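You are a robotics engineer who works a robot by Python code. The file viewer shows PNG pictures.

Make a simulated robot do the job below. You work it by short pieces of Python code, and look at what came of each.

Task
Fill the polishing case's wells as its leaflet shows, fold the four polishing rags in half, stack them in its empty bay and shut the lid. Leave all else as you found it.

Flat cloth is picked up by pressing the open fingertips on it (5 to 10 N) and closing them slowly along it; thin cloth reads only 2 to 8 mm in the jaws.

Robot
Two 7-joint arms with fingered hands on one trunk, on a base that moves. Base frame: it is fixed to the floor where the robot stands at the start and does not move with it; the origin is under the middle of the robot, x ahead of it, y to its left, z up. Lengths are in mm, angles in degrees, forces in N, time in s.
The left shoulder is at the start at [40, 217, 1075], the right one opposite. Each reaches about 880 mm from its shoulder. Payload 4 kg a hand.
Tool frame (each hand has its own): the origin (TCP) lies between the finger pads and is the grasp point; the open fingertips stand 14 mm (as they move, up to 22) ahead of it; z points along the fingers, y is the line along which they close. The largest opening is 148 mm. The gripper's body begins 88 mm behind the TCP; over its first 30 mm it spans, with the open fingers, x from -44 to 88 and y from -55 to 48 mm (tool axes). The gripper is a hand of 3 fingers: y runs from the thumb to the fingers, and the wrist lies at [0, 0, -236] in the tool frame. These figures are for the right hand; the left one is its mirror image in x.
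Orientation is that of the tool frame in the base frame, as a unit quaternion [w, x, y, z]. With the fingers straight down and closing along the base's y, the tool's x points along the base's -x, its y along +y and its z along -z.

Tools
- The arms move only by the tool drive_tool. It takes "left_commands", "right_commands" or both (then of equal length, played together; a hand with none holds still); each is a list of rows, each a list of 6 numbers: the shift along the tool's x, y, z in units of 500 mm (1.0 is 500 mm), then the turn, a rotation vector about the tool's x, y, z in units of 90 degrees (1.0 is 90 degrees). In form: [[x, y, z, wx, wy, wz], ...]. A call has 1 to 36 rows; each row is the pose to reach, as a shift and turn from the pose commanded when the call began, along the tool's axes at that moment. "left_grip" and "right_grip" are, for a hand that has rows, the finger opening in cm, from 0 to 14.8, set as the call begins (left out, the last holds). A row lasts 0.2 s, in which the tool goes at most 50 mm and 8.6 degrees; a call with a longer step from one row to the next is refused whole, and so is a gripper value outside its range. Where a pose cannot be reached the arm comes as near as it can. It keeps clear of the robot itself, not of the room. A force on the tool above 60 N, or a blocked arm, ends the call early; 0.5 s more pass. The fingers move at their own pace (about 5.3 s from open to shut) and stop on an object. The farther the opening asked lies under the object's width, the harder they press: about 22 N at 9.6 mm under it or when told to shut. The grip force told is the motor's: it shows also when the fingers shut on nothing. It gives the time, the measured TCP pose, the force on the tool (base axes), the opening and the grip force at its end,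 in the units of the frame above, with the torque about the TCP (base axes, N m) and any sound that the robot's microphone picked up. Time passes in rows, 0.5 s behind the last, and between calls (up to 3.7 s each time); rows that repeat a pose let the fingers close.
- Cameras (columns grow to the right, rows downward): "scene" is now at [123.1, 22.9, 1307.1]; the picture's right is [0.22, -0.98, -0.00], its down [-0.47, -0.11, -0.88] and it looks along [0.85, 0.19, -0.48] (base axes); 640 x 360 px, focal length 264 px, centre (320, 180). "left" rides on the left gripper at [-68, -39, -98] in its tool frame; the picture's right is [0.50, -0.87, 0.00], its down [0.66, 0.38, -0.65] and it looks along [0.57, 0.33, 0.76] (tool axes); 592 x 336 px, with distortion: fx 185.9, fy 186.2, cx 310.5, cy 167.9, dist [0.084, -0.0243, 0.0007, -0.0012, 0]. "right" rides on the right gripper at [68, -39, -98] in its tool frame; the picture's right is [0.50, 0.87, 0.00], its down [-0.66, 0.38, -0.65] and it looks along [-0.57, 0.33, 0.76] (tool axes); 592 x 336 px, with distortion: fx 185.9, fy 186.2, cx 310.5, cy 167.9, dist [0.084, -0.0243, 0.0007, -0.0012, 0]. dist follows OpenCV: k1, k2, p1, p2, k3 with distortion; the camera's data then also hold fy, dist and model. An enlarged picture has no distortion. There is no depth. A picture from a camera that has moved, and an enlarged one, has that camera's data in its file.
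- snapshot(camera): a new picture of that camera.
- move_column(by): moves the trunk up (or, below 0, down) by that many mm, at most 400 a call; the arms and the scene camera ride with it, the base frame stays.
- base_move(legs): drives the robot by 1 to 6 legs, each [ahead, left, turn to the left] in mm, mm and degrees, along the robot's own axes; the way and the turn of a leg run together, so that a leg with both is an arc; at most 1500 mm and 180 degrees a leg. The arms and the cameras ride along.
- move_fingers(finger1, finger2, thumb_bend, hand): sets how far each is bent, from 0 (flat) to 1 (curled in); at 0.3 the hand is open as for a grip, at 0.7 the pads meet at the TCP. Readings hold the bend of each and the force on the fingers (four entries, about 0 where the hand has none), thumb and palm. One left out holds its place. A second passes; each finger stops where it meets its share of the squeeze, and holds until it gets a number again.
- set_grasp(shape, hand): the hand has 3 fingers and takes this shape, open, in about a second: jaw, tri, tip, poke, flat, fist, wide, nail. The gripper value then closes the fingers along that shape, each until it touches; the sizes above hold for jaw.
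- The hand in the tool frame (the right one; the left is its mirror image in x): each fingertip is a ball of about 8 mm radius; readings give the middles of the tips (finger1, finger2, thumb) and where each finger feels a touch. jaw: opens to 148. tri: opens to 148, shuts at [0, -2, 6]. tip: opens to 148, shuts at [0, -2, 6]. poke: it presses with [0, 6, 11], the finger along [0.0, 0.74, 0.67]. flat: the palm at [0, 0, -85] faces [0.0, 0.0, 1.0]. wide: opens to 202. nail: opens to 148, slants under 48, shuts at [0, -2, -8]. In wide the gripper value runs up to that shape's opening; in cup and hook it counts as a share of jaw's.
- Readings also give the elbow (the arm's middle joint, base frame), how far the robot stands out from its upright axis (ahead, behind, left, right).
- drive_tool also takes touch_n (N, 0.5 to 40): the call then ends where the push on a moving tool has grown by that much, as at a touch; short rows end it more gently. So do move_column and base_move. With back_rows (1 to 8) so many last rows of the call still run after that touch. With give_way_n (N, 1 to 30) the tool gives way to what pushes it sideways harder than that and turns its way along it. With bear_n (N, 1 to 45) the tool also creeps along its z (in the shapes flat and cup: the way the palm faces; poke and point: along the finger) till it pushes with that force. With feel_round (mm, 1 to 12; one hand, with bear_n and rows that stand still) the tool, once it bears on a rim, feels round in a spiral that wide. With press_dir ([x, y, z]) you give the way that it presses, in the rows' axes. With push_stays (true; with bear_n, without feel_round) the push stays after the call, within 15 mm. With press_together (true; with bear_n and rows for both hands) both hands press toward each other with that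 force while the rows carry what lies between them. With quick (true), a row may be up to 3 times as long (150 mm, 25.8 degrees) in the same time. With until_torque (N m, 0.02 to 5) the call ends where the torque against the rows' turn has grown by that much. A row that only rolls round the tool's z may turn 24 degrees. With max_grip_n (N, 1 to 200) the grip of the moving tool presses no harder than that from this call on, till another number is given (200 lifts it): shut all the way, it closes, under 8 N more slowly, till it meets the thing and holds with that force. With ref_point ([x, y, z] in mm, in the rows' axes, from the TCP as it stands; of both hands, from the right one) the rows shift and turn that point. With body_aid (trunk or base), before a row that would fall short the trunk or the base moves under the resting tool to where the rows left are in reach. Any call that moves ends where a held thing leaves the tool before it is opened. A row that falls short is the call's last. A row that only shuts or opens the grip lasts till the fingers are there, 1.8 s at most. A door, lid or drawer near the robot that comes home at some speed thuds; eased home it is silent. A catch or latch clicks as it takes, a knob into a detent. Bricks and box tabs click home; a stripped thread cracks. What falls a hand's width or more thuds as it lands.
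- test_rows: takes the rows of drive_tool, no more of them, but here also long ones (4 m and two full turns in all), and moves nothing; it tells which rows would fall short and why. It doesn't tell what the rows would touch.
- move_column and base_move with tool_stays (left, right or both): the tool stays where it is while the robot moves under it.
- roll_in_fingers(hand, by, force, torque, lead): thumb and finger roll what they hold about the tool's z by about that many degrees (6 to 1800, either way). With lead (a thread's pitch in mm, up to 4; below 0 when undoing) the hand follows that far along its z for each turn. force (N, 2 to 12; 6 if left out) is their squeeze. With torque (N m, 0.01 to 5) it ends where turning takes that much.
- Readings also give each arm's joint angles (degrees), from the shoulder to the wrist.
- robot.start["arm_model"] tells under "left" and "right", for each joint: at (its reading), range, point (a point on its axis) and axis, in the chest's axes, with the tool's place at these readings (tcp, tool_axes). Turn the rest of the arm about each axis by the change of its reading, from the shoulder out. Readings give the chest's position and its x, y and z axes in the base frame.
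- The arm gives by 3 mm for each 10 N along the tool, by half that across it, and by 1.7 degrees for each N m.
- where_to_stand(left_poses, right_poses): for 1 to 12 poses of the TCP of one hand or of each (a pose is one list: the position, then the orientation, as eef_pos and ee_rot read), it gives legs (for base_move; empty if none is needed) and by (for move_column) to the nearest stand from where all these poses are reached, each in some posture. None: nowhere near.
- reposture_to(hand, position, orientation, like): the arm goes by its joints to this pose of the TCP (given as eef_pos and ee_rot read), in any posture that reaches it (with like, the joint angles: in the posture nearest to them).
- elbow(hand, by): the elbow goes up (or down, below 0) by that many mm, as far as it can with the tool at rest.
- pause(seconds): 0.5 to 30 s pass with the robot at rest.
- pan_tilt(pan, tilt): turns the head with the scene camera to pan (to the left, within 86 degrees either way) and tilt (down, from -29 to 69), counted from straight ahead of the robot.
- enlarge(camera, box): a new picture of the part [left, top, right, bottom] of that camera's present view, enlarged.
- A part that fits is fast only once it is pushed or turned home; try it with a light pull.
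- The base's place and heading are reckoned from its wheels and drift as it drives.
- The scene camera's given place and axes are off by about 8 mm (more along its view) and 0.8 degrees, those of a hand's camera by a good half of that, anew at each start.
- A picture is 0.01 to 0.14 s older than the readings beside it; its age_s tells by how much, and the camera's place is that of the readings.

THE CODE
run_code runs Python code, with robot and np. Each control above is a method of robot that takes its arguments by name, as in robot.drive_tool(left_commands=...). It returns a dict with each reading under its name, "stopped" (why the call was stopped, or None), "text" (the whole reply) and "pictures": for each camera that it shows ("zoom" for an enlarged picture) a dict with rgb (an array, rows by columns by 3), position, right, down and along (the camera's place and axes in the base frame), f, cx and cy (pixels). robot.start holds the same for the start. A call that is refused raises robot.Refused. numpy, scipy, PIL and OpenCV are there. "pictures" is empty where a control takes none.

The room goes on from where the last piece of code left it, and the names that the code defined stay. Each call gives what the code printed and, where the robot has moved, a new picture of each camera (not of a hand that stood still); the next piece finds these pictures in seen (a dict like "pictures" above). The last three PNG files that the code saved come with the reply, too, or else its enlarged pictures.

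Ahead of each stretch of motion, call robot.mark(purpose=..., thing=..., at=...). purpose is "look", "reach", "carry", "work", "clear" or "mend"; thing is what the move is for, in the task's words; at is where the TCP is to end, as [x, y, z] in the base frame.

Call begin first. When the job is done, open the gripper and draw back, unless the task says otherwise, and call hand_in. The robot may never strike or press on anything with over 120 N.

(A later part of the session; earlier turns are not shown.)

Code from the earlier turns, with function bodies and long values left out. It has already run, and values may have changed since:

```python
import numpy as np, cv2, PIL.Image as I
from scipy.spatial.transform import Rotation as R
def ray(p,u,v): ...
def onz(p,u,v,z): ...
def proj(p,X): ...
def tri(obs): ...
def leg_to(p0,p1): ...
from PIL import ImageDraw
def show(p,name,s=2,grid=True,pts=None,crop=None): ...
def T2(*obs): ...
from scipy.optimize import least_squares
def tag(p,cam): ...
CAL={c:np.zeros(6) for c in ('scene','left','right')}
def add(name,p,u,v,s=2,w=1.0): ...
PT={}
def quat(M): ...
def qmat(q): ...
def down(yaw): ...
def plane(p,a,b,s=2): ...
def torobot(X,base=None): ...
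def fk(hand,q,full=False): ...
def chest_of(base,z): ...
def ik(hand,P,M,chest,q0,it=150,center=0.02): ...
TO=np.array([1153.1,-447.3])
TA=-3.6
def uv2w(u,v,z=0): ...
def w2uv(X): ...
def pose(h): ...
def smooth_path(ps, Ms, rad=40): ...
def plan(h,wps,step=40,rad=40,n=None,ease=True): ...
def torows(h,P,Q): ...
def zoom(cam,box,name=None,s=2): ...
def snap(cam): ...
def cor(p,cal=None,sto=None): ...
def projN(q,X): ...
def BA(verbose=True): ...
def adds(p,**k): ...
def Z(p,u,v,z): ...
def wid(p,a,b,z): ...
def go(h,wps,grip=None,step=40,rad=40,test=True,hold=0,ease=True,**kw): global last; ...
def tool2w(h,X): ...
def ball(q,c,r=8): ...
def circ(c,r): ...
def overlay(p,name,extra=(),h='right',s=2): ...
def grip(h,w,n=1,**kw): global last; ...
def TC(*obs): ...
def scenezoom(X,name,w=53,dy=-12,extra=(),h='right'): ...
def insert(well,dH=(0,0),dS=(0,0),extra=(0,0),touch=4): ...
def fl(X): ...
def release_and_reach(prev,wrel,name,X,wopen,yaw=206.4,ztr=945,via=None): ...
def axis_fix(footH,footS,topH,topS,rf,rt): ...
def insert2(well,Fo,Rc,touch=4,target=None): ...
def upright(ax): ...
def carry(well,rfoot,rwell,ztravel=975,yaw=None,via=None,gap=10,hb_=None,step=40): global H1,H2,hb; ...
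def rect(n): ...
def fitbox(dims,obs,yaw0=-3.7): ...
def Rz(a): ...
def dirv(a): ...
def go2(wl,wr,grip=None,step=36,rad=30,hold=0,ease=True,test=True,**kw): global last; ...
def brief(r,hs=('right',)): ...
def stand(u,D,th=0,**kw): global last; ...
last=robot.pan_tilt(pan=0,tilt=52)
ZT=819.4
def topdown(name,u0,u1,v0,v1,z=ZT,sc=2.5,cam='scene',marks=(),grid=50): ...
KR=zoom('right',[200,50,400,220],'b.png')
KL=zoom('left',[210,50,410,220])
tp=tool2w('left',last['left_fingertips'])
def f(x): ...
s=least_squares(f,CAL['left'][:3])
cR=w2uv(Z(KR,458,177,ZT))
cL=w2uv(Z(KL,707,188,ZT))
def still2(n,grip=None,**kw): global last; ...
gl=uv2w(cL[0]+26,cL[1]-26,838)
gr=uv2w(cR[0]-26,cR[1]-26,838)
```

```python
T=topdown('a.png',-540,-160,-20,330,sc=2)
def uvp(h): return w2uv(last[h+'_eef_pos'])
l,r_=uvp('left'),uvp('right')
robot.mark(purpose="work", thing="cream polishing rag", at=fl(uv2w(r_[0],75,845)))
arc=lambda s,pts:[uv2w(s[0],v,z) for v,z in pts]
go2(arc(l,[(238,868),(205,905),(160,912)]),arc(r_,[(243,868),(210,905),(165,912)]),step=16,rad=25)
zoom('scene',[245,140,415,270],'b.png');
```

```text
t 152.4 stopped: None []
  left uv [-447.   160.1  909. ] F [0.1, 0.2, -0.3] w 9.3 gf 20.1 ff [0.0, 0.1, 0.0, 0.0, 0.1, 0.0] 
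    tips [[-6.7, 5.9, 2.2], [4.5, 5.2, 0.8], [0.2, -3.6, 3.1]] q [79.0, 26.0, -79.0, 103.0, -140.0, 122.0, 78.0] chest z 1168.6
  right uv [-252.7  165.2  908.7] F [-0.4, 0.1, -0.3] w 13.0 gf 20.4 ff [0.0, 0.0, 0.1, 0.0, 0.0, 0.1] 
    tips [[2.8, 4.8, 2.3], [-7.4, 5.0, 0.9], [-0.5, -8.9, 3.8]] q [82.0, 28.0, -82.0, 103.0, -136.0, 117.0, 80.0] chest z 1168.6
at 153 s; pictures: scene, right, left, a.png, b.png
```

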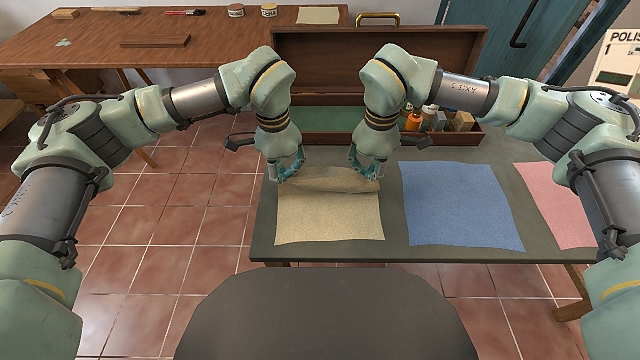

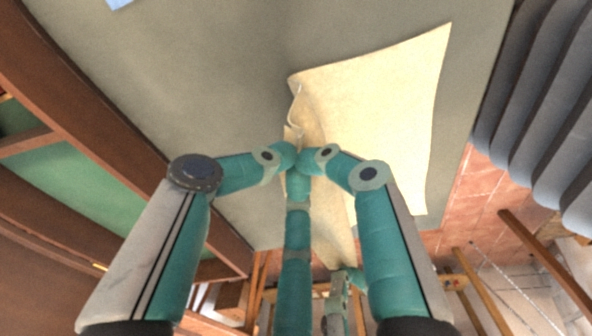

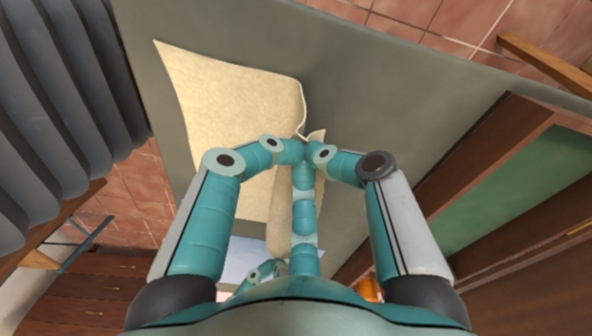

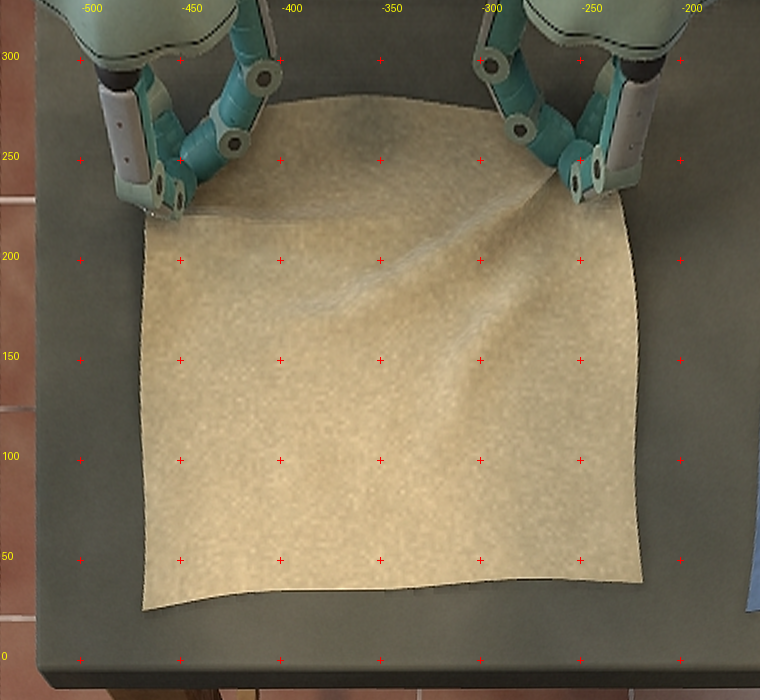

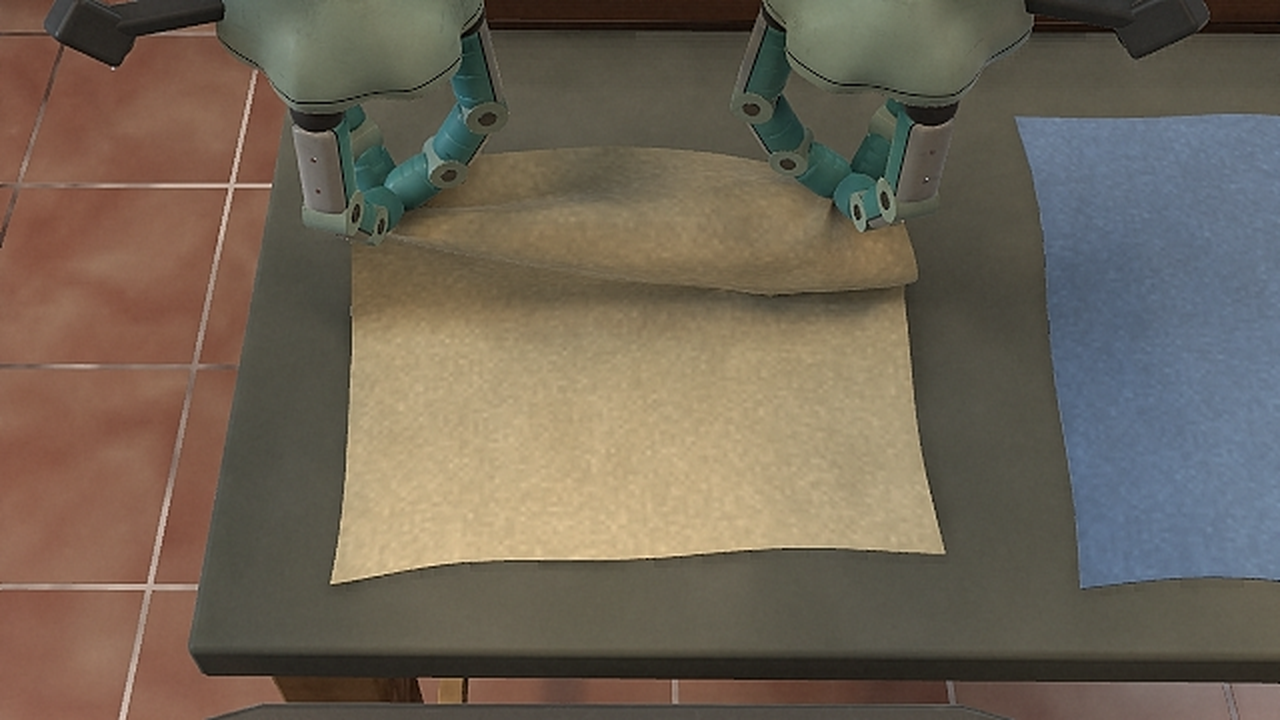

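```python
zoom('right',[220,40,460,290],'a.png'); zoom('left',[150,30,400,290],'b.png');
```

```text
at 159 s; pictures: a.png, b.png
```

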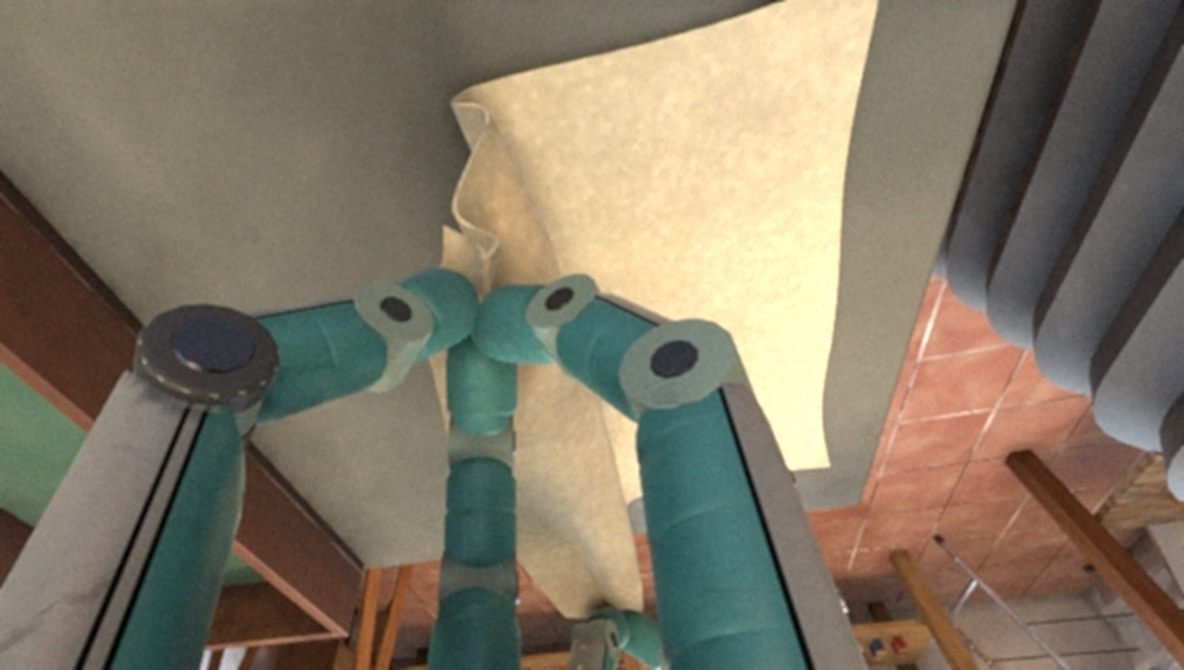

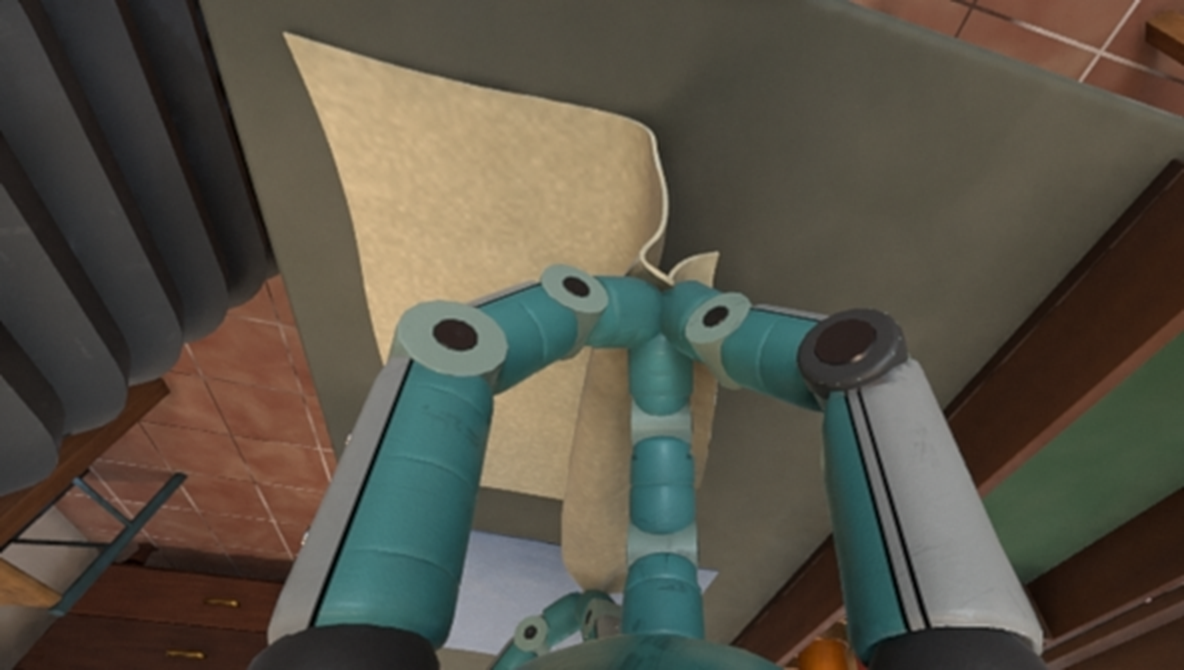

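```python
UX=dirv(TA); VX=dirv(TA+90)
def tilt(yaw,a): return R.from_rotvec(UX*np.radians(a)).as_matrix()@down(yaw+TA)   # a>0: fingers point away from the robot
l,r_=uvp('left'),uvp('right')
go2([(uv2w(l[0],115,898),tilt(315,10)),(uv2w(l[0],82,866),tilt(315,18))],[(uv2w(r_[0],124,898),tilt(225,10)),(uv2w(r_[0],94,866),tilt(225,18))],step=16,rad=25)
T=topdown('a.png',-540,-160,-20,330,sc=2)
zoom('right',[170,40,460,290],'b.png'); zoom('left',[150,30,440,290],'c.png');
```

```text
t 162.8 stopped: None []
  left uv [-446.9   82.   865.7] F [0.2, 0.6, -0.8] w 9.0 gf 20.0 ff [0.0, 0.0, 0.0, 0.0, 0.0, 0.0] 
    tips [[-6.7, 5.9, 2.2], [4.5, 5.2, 0.8], [0.2, -3.6, 3.1]] q [81.0, 29.0, -97.0, 133.0, -158.0, 112.0, 113.0] chest z 1167.9
  right uv [-252.9   93.7  866.3] F [0.0, -0.4, -0.5] w 12.2 gf 20.7 ff [0.0, 0.0, 0.0, 0.0, 0.0, 0.0] 
    tips [[3.6, 4.9, 2.6], [-7.4, 5.0, 0.9], [-0.5, -8.9, 3.8]] q [81.0, 31.0, -96.0, 132.0, -157.0, 111.0, 111.0] chest z 1167.9
at 163 s; pictures: scene, right, left, a.png, b.png, c.png
```

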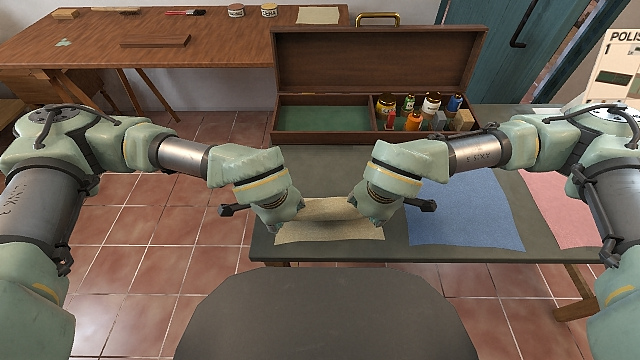

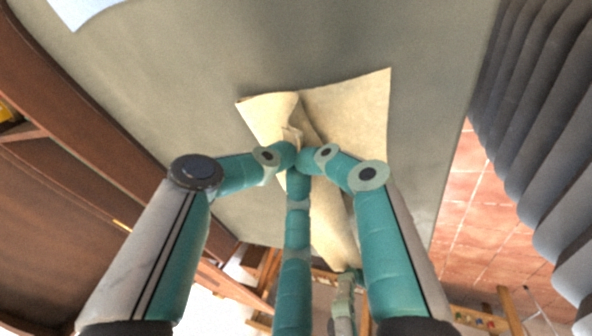

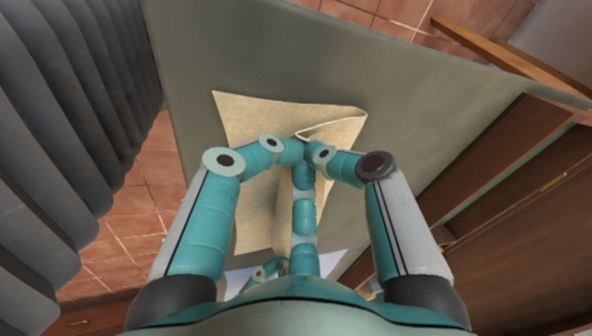

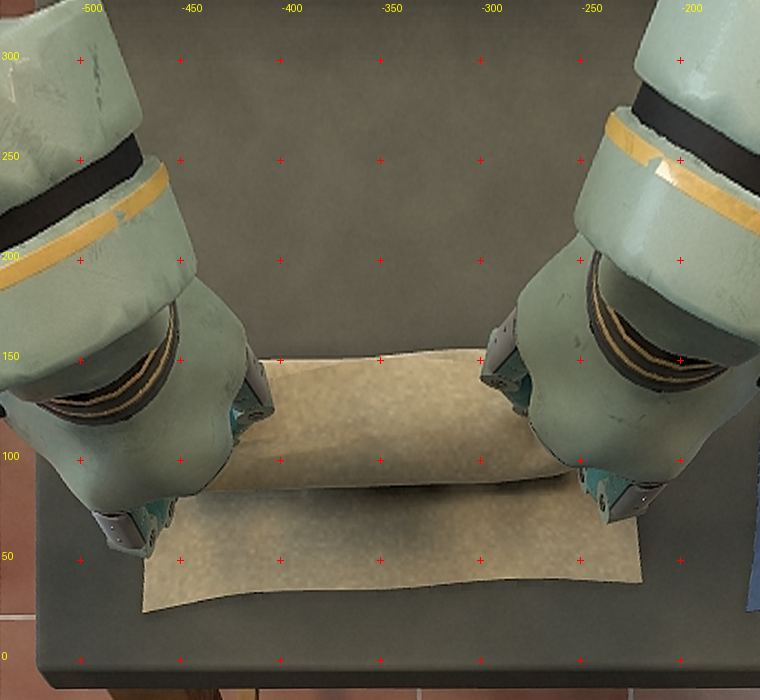

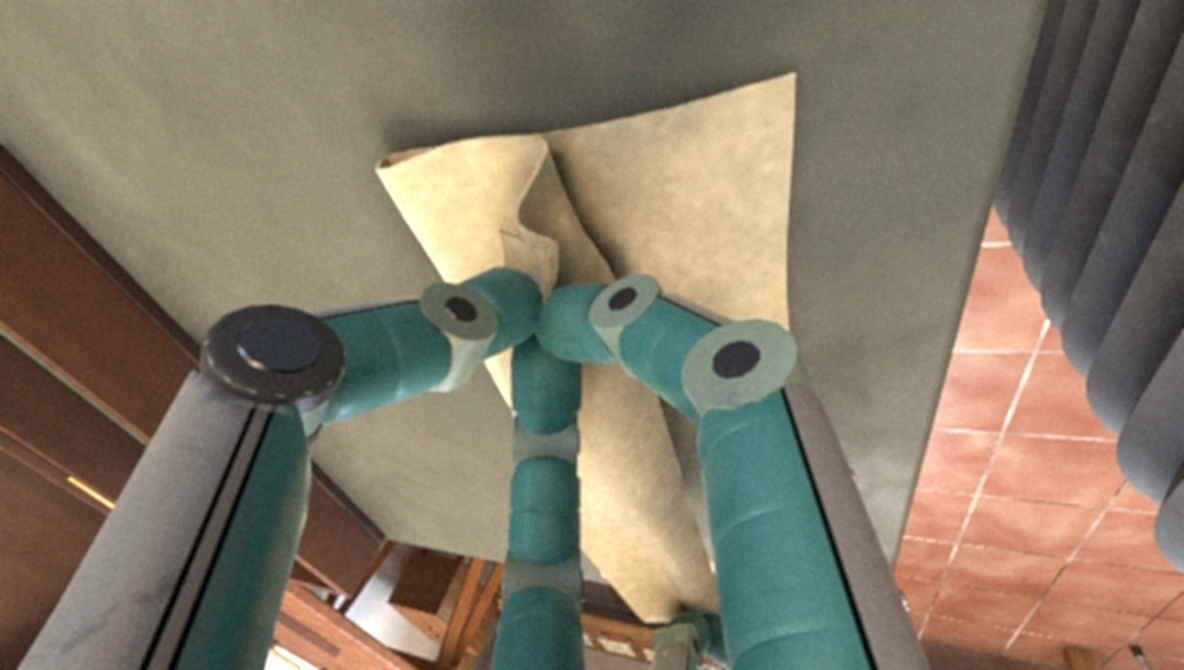

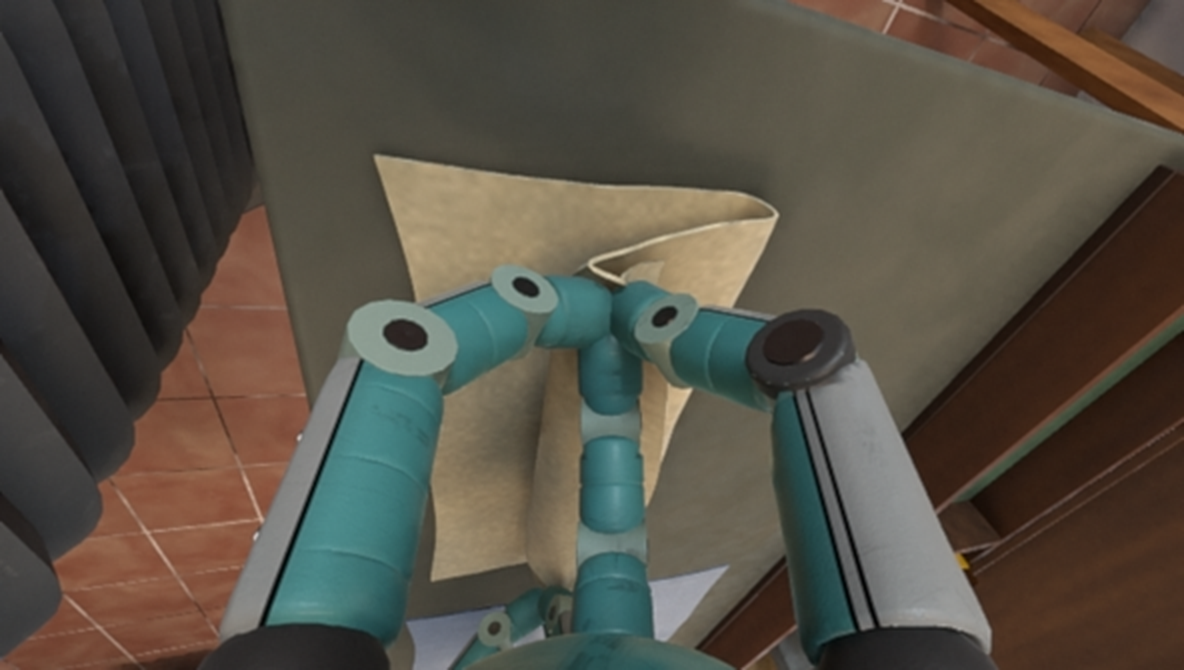

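```python
robot.mark(purpose="clear", thing="cream polishing rag", at=fl(uv2w(r_[0],150,960)))
still2(3,grip=46)
l,r_=uvp('left'),uvp('right')
go2([(uv2w(l[0],l[1]-3,915),tilt(315,8)),(uv2w(l[0]-10,170,975),tilt(315,0))],[(uv2w(r_[0],r_[1]-3,915),tilt(225,8)),(uv2w(r_[0]+10,180,975),tilt(225,0))],step=32,rad=25)
T=topdown('a.png',-540,-160,-20,250,sc=3)
zoom('right',[230,0,460,200],'b.png'); zoom('left',[150,0,400,200],'c.png');
```

```text
t 164.3 stopped: None []
  left uv [-447.    81.9  865.6] F [-0.1, 0.5, -0.2] w 46.1 gf 0.0 ff [0.1, 0.0, 0.0, 0.0, 0.0, 0.0] 
    tips [[-27.1, 15.5, 6.0], [26.6, 15.5, 5.9], [0.6, -31.0, 6.2]] q [81.0, 29.0, -97.0, 133.0, -158.0, 112.0, 113.0] chest z 1167.9
  right uv [-252.9   93.6  866.3] F [0.4, -0.4, -0.5] w 47.4 gf 0.2 ff [0.0, 0.1, 0.1, 0.0, 0.0, 0.0] 
    tips [[27.0, 14.3, 6.2], [-27.3, 15.2, 5.8], [0.1, -30.8, 5.9]] q [81.0, 31.0, -96.0, 132.0, -157.0, 111.0, 111.0] chest z 1167.9
t 166.5 stopped: None []
  left uv [-457.5  169.3  975.8] F [0.0, -0.1, 0.1] w 46.1 gf 0.1 ff [0.1, 0.0, 0.0, 0.1, 0.0, 0.1] 
    tips [[-27.1, 15.5, 6.0], [26.0, 16.0, 5.5], [0.6, -31.0, 6.2]] q [94.0, 28.0, -87.0, 101.0, -124.0, 115.0, 80.0] chest z 1167.8
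  right uv [-242.7  179.4  976.1] F [-0.1, -0.3, -0.6] w 47.4 gf 0.0 ff [0.0, 0.0, 0.1, 0.0, 0.1, 0.0] 
    tips [[27.0, 14.3, 6.2], [-27.3, 15.2, 5.8], [0.1, -30.8, 5.9]] q [94.0, 29.0, -87.0, 100.0, -125.0, 115.0, 78.0] chest z 1167.8
at 167 s; pictures: scene, right, left, a.png, b.png, c.png
```

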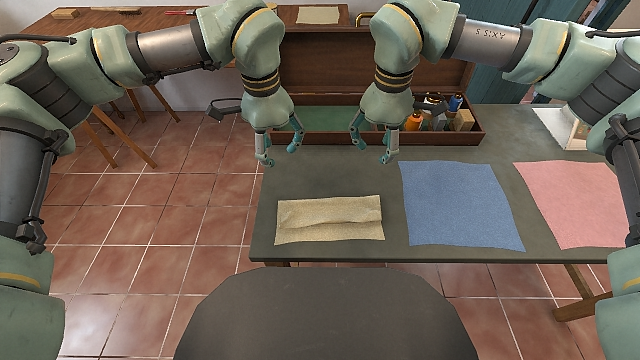

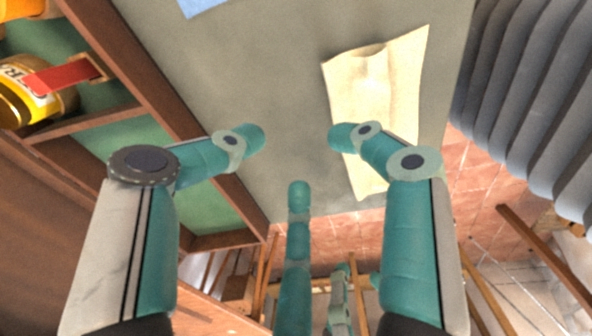

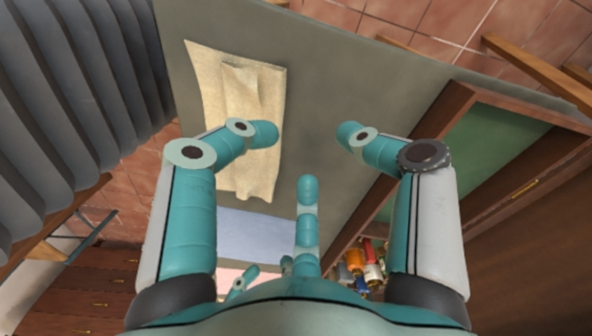

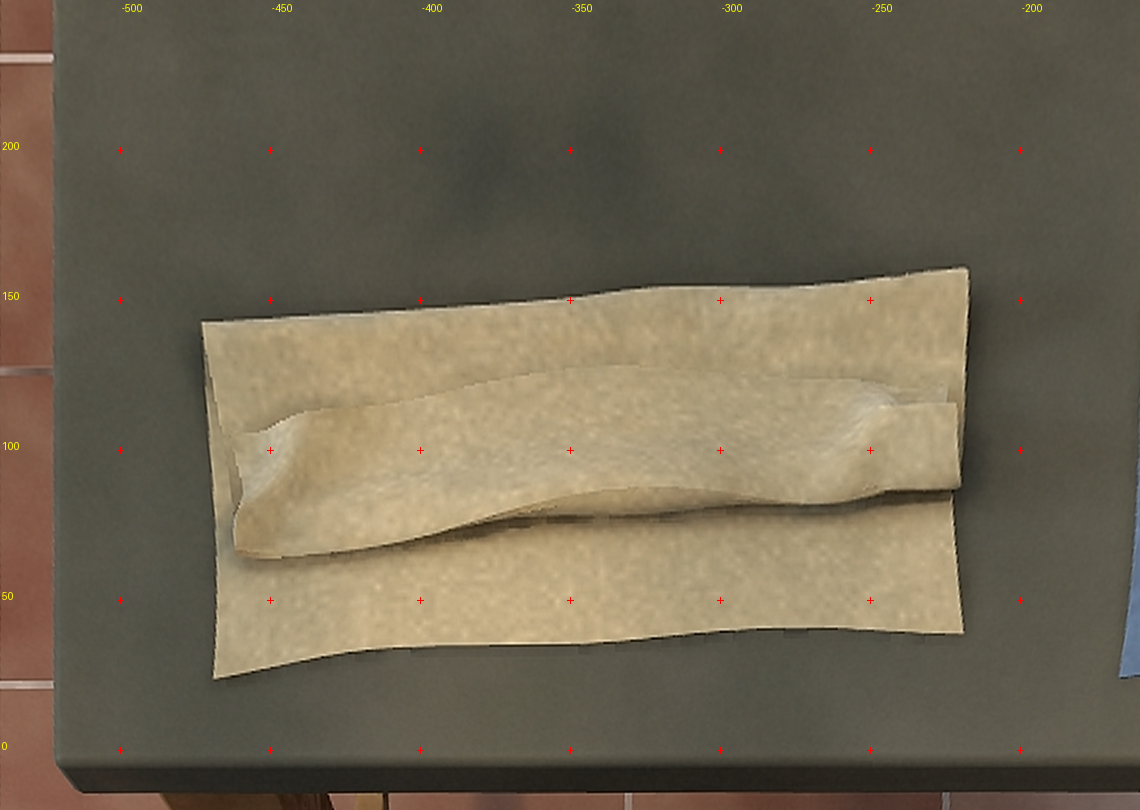

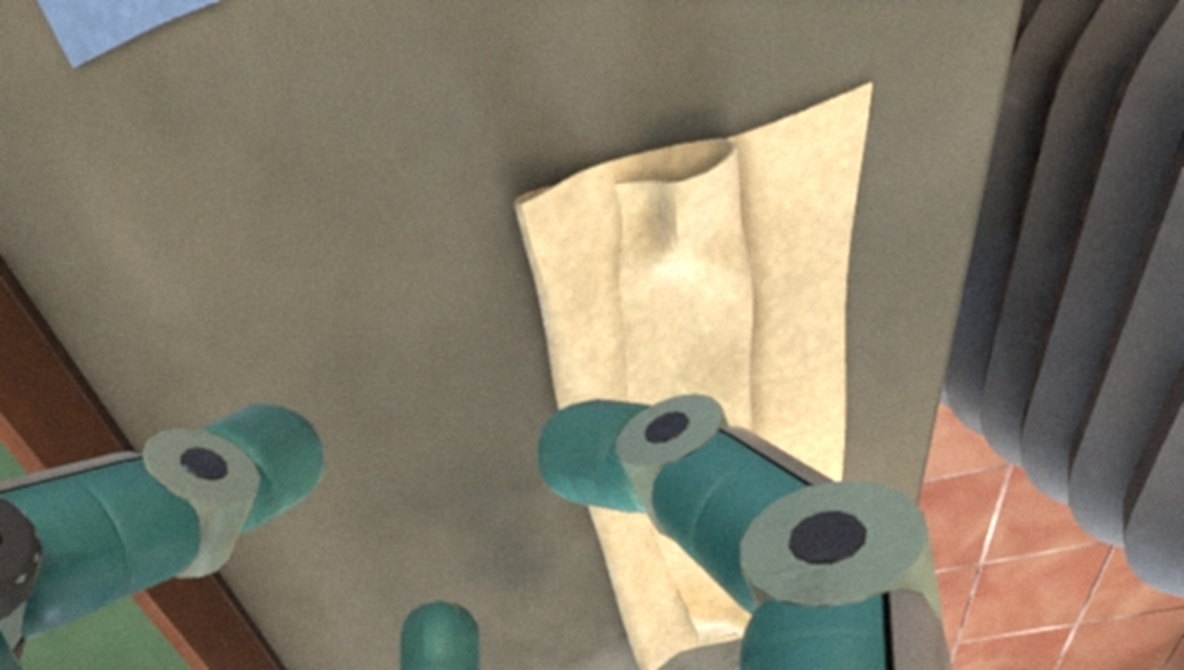

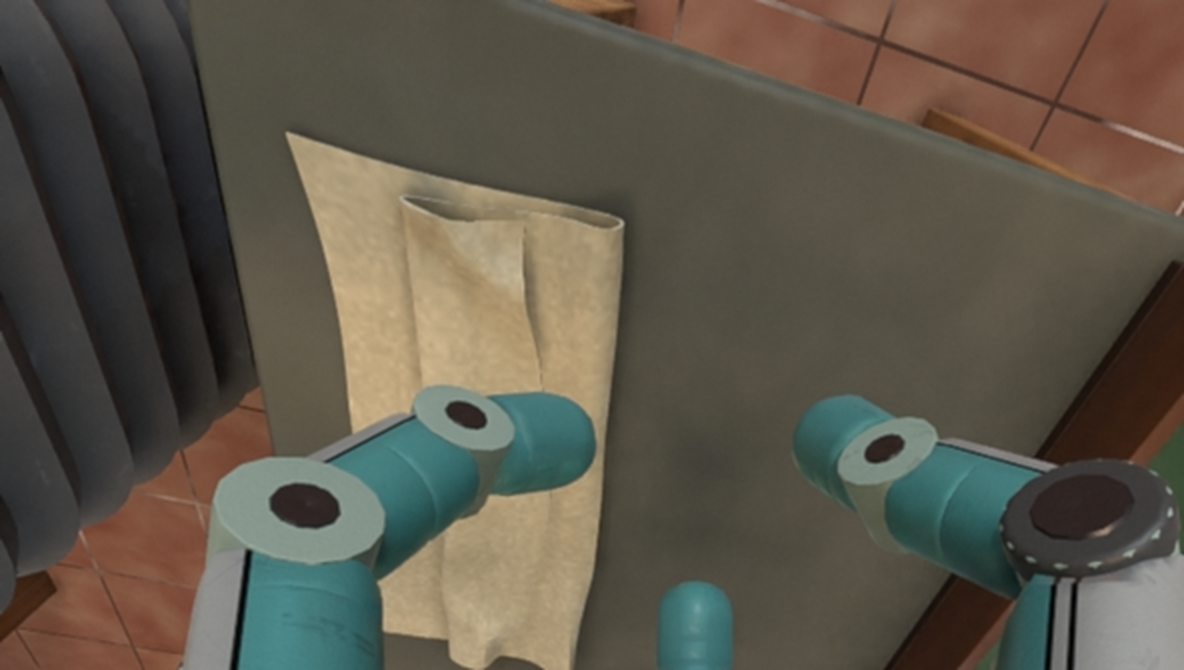

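```python
def pinch(l,r_,yl,yr,opening,inward=10,force=7,via=None,zhov=900):
    # l, r_: (u,v) of the two pinches
    wl=(via[0] if via else [])+[(uv2w(*l,zhov),tilt(yl,0)),uv2w(*l,842)]; wr=(via[1] if via else [])+[(uv2w(*r_,zhov),tilt(yr,0)),uv2w(*r_,842)]
    go2(wl,wr,grip=opening,step=30,rad=30)
    still2(6,bear_n=force)
def close2(inward=10,force=7,n=7):
    global last
    a={}
    d=pose('right')[0]-pose('left')[0]; d[2]=0; d/=np.linalg.norm(d)
    for h,s in (('left',1),('right',-1)):
        p,M=pose(h); a[h+'_commands']=torows(h,[p+s*d*inward*min(1,(k+1)/5) for k in range(n)],[M]*n); a[h+'_grip']=0
    last=robot.drive_tool(**a,bear_n=force,max_grip_n=20); brief(last,('left','right'))
robot.mark(purpose="mend", thing="cream polishing rag", at=fl(uv2w(-247,144,836)))
pinch((-443,131),(-247,143),272,272,36)
zoom('right',[190,50,420,230],'b.png'); zoom('left',[190,50,420,230],'c.png');
```

```text
t 169.1 stopped: None []
  left uv [-443.   131.1  841.7] F [-0.1, 0.1, 0.4] w 35.5 gf 0.1 ff [0.0, 0.0, 0.0, 0.0, 0.0, 0.0] 
    tips [[-22.2, 13.0, 6.5], [22.1, 13.1, 6.2], [0.3, -25.7, 6.0]] q [83.0, 27.0, -97.0, 107.0, -130.0, 99.0, 53.0] chest z 1167.9
  right uv [-247.   143.7  841.6] F [-0.3, 0.3, -0.3] w 35.4 gf 0.2 ff [0.0, 0.0, 0.0, 0.0, 0.0, 0.0] 
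    tips [[22.9, 13.1, 5.7], [-21.9, 12.5, 6.1], [0.3, -26.1, 6.5]] q [83.0, 30.0, -97.0, 106.0, -129.0, 98.0, 47.0] chest z 1167.9
t 170.8 stopped: None []
  left uv [-442.7  131.2  836.1] F [-1.1, 0.0, 6.5] w 36.6 gf 0.1 ff [0.1, 0.0, 0.0, 0.1, 0.0, 0.0] 
    tips [[-22.2, 13.0, 6.5], [22.1, 13.1, 6.2], [0.3, -25.7, 6.0]] q [82.0, 26.0, -97.0, 106.0, -130.0, 98.0, 53.0] chest z 1167.9
  right uv [-247.3  143.2  836.8] F [0.8, -0.4, 8.8] w 35.8 gf 0.1 ff [0.0, 0.1, 0.1, 0.0, 0.0, 0.1] 
    tips [[22.9, 13.1, 5.7], [-21.9, 12.5, 6.1], [0.3, -26.1, 6.5]] q [83.0, 29.0, -98.0, 106.0, -129.0, 97.0, 47.0] chest z 1167.9
at 171 s; pictures: scene, right, left, b.png, c.png
```

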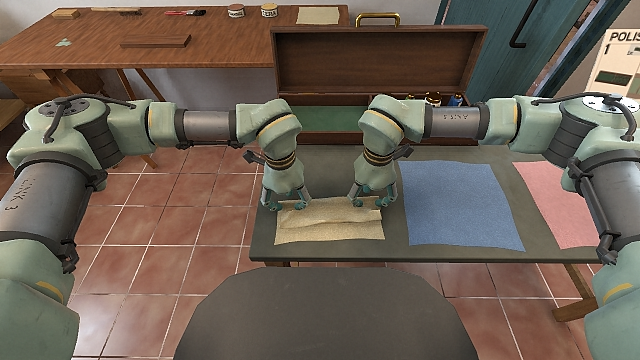

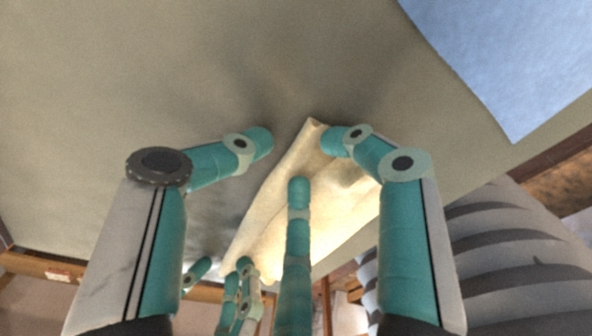

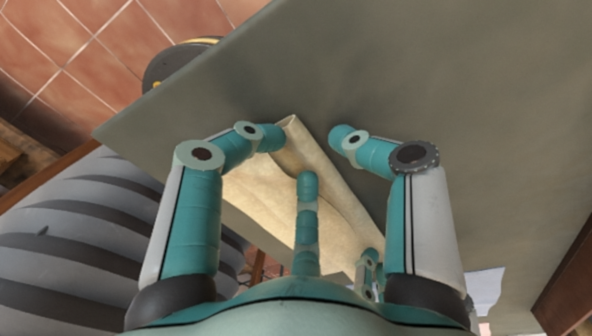

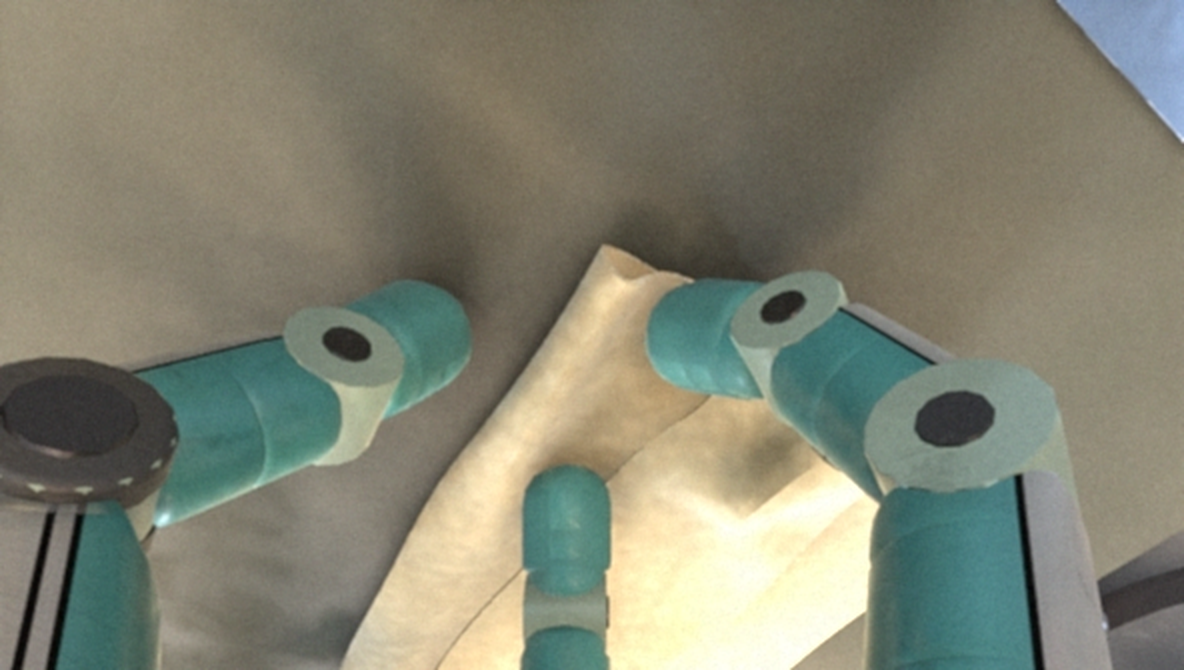

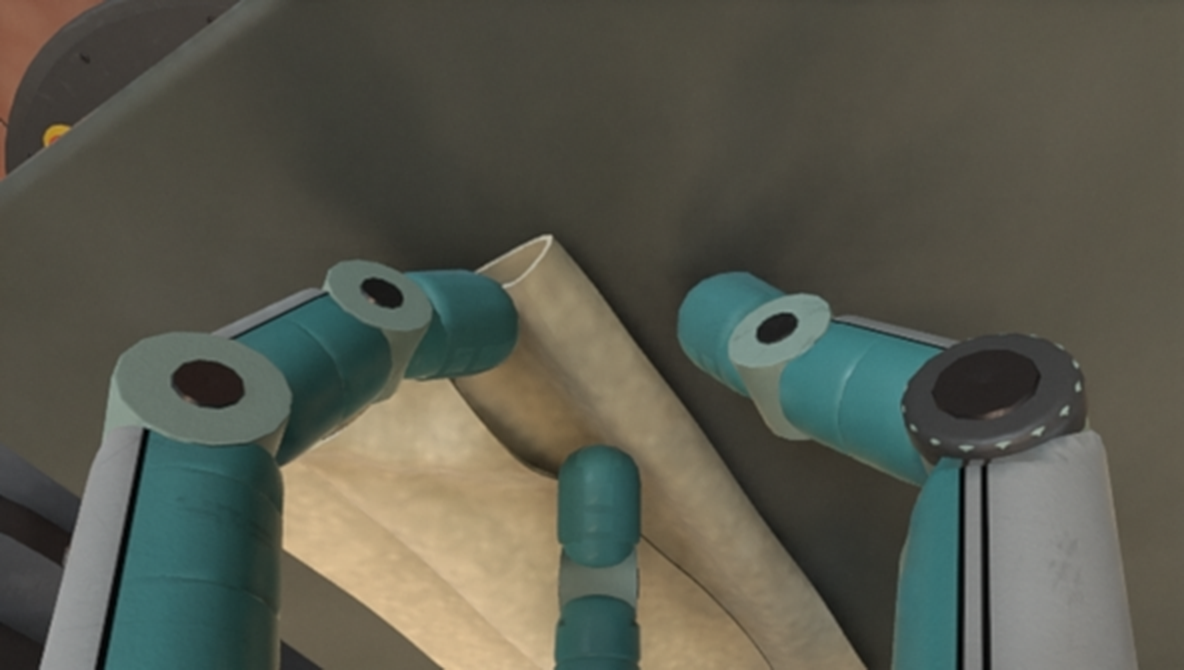

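```python
l,r_=uvp('left'),uvp('right')
go2([uv2w(l[0],l[1]+1,845),uv2w(l[0],l[1]+7,845),uv2w(l[0],l[1]+7,840)],[uv2w(r_[0],r_[1]+1,845),uv2w(r_[0],r_[1]+6,845),uv2w(r_[0],r_[1]+6,840)],step=6,rad=3,ease=False)
still2(4,bear_n=7)
close2(inward=8)
zoom('right',[190,50,420,230],'b.png'); zoom('left',[190,50,420,230],'c.png');
T=topdown('a.png',-540,-160,-20,250,sc=3)
```

```text
t 172.1 stopped: None []
  left uv [-443.1  137.7  837.4] F [0.0, -0.6, 1.0] w 36.6 gf 0.0 ff [0.0, 0.0, 0.0, 0.0, 0.0, 0.0] 
    tips [[-22.2, 13.0, 6.5], [22.1, 14.2, 5.4], [0.3, -25.7, 6.0]] q [82.0, 26.0, -97.0, 106.0, -130.0, 98.0, 52.0] chest z 1167.9
  right uv [-247.1  149.1  837.6] F [0.3, -0.8, 1.3] w 36.0 gf 0.0 ff [0.1, 0.1, 0.0, 0.0, 0.1, 0.0] 
    tips [[22.9, 13.1, 5.7], [-23.5, 12.7, 5.9], [0.3, -26.1, 6.5]] q [83.0, 29.0, -98.0, 105.0, -129.0, 97.0, 46.0] chest z 1167.9
t 173.2 stopped: None []
  left uv [-442.6  137.8  836.2] F [-0.8, -1.9, 8.4] w 36.8 gf 0.1 ff [0.0, 0.0, 0.1, 0.0, 0.0, 0.0] 
    tips [[-21.9, 13.3, 5.5], [22.7, 12.3, 6.0], [0.3, -25.7, 6.0]] q [82.0, 26.0, -97.0, 105.0, -130.0, 98.0, 52.0] chest z 1168.0
  right uv [-247.2  148.7  837.1] F [1.2, -1.1, 7.4] w 35.7 gf 0.0 ff [0.1, 0.1, 0.0, 0.0, 0.1, 0.0] 
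    tips [[22.9, 13.1, 5.7], [-21.9, 12.8, 6.1], [0.3, -26.1, 6.5]] q [83.0, 29.0, -98.0, 105.0, -129.0, 97.0, 46.0] chest z 1168.0
t 175.4 stopped: None []
  left uv [-435.5  138.5  835.3] F [-2.2, -0.5, 3.3] w 3.0 gf 19.5 ff [0.1, 0.0, 0.0, 0.0, 0.0, 0.1] 
    tips [[-9.1, 5.6, 4.5], [8.1, 5.0, 2.4], [0.1, 2.3, 2.3]] q [82.0, 25.0, -97.0, 105.0, -130.0, 98.0, 52.0] chest z 1167.8
  right uv [-255.8  149.4  835.3] F [0.3, -0.4, 3.2] w 8.2 gf 20.5 ff [0.0, 0.0, 0.0, 0.0, 0.1, 0.1] 
    tips [[13.6, 8.2, 2.8], [-13.3, 8.9, 3.7], [-0.1, 1.0, 3.5]] q [83.0, 28.0, -98.0, 104.0, -129.0, 97.0, 46.0] chest z 1167.8
at 176 s; pictures: scene, right, left, b.png, c.png, a.png
```

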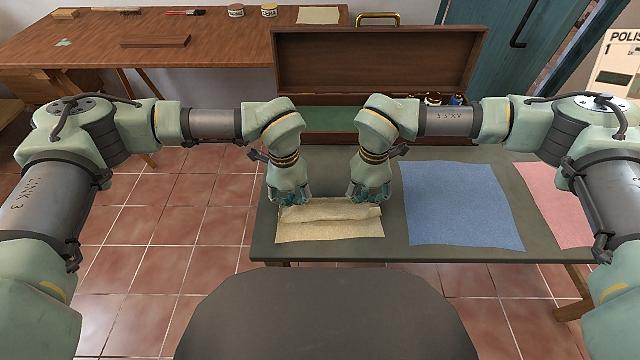

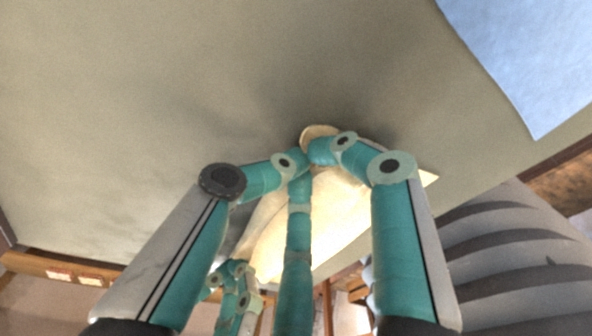

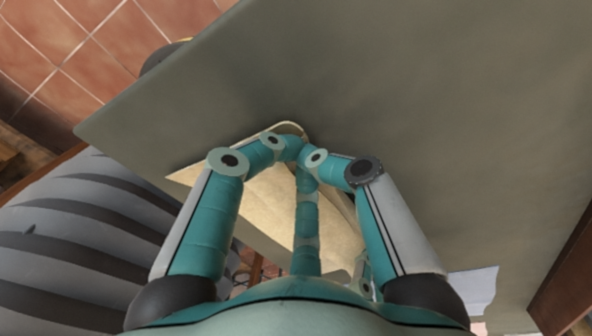

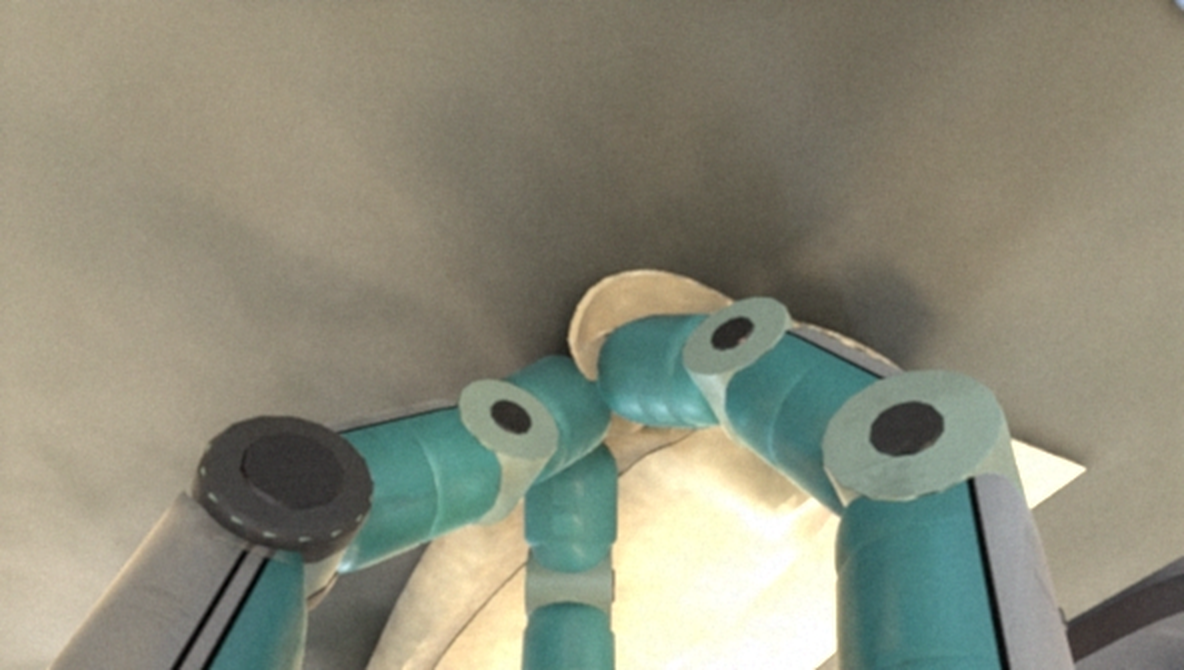

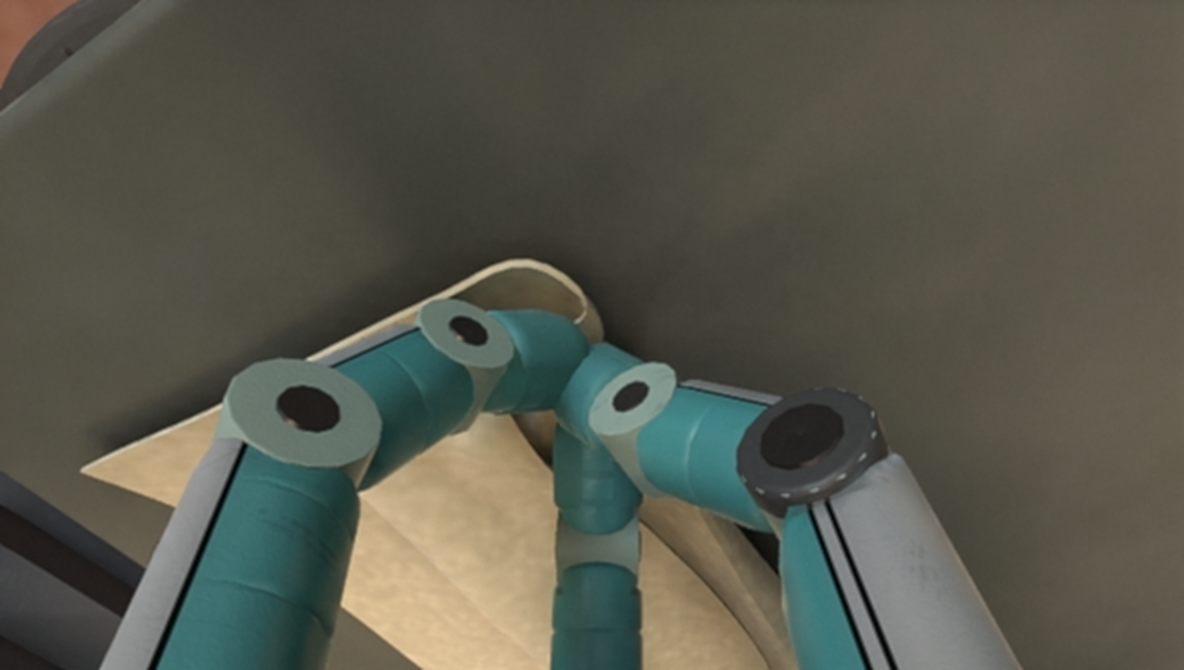

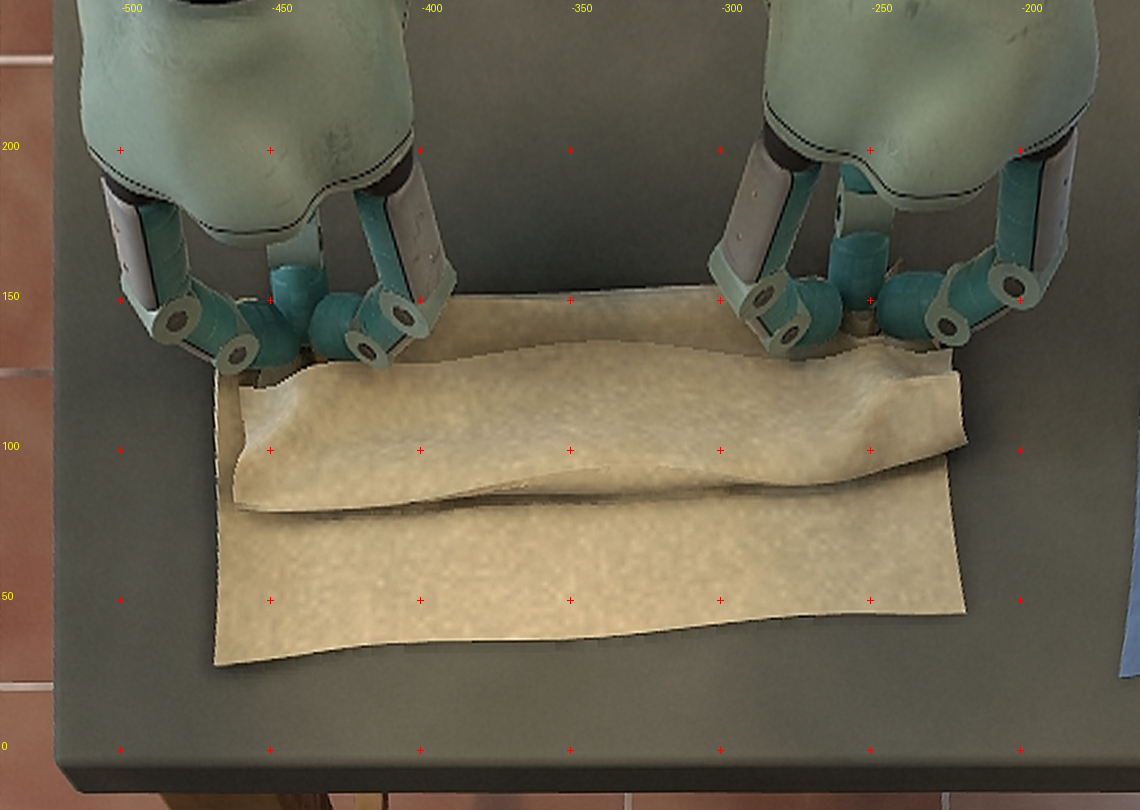

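```python
l,r_=uvp('left'),uvp('right')
robot.mark(purpose="mend", thing="cream polishing rag", at=fl(uv2w(r_[0],95,1000)))
go2([uv2w(l[0],l[1]-5,880),uv2w(l[0],85,1000)],[uv2w(r_[0],r_[1]-5,880),uv2w(r_[0],95,1000)],step=30,rad=30)
zoom('scene',[240,120,420,270],'a.png')
zoom('right',[190,20,460,250],'b.png'); zoom('left',[150,20,420,250],'c.png');
```

```text
t 176.8 stopped: stopped in row 4 (left hand): the held thing left the tool; the commanded pose is now the measured one []
  left uv [-435.5  125.8  897. ] F [-0.4, -0.1, -0.1] w 0.0 gf 0.0 ff [0.1, 0.0, 0.1, 0.1, 0.0, 0.0] 
    tips [[-10.5, 4.2, 8.6], [11.7, 5.5, 6.2], [0.1, -4.1, 5.4]] q [89.0, 26.0, -94.0, 110.0, -126.0, 104.0, 53.0] chest z 1167.9
  right uv [-255.1  135.6  897. ] F [0.0, -0.2, -0.9] w 8.0 gf 20.1 ff [0.0, 0.1, 0.0, 0.0, 0.1, 0.0] 
    tips [[13.6, 8.2, 2.8], [-13.3, 8.9, 3.7], [-0.1, 1.0, 3.5]] q [89.0, 29.0, -95.0, 110.0, -125.0, 103.0, 47.0] chest z 1167.9
at 177 s; pictures: scene, right, left, a.png, b.png, c.png
```

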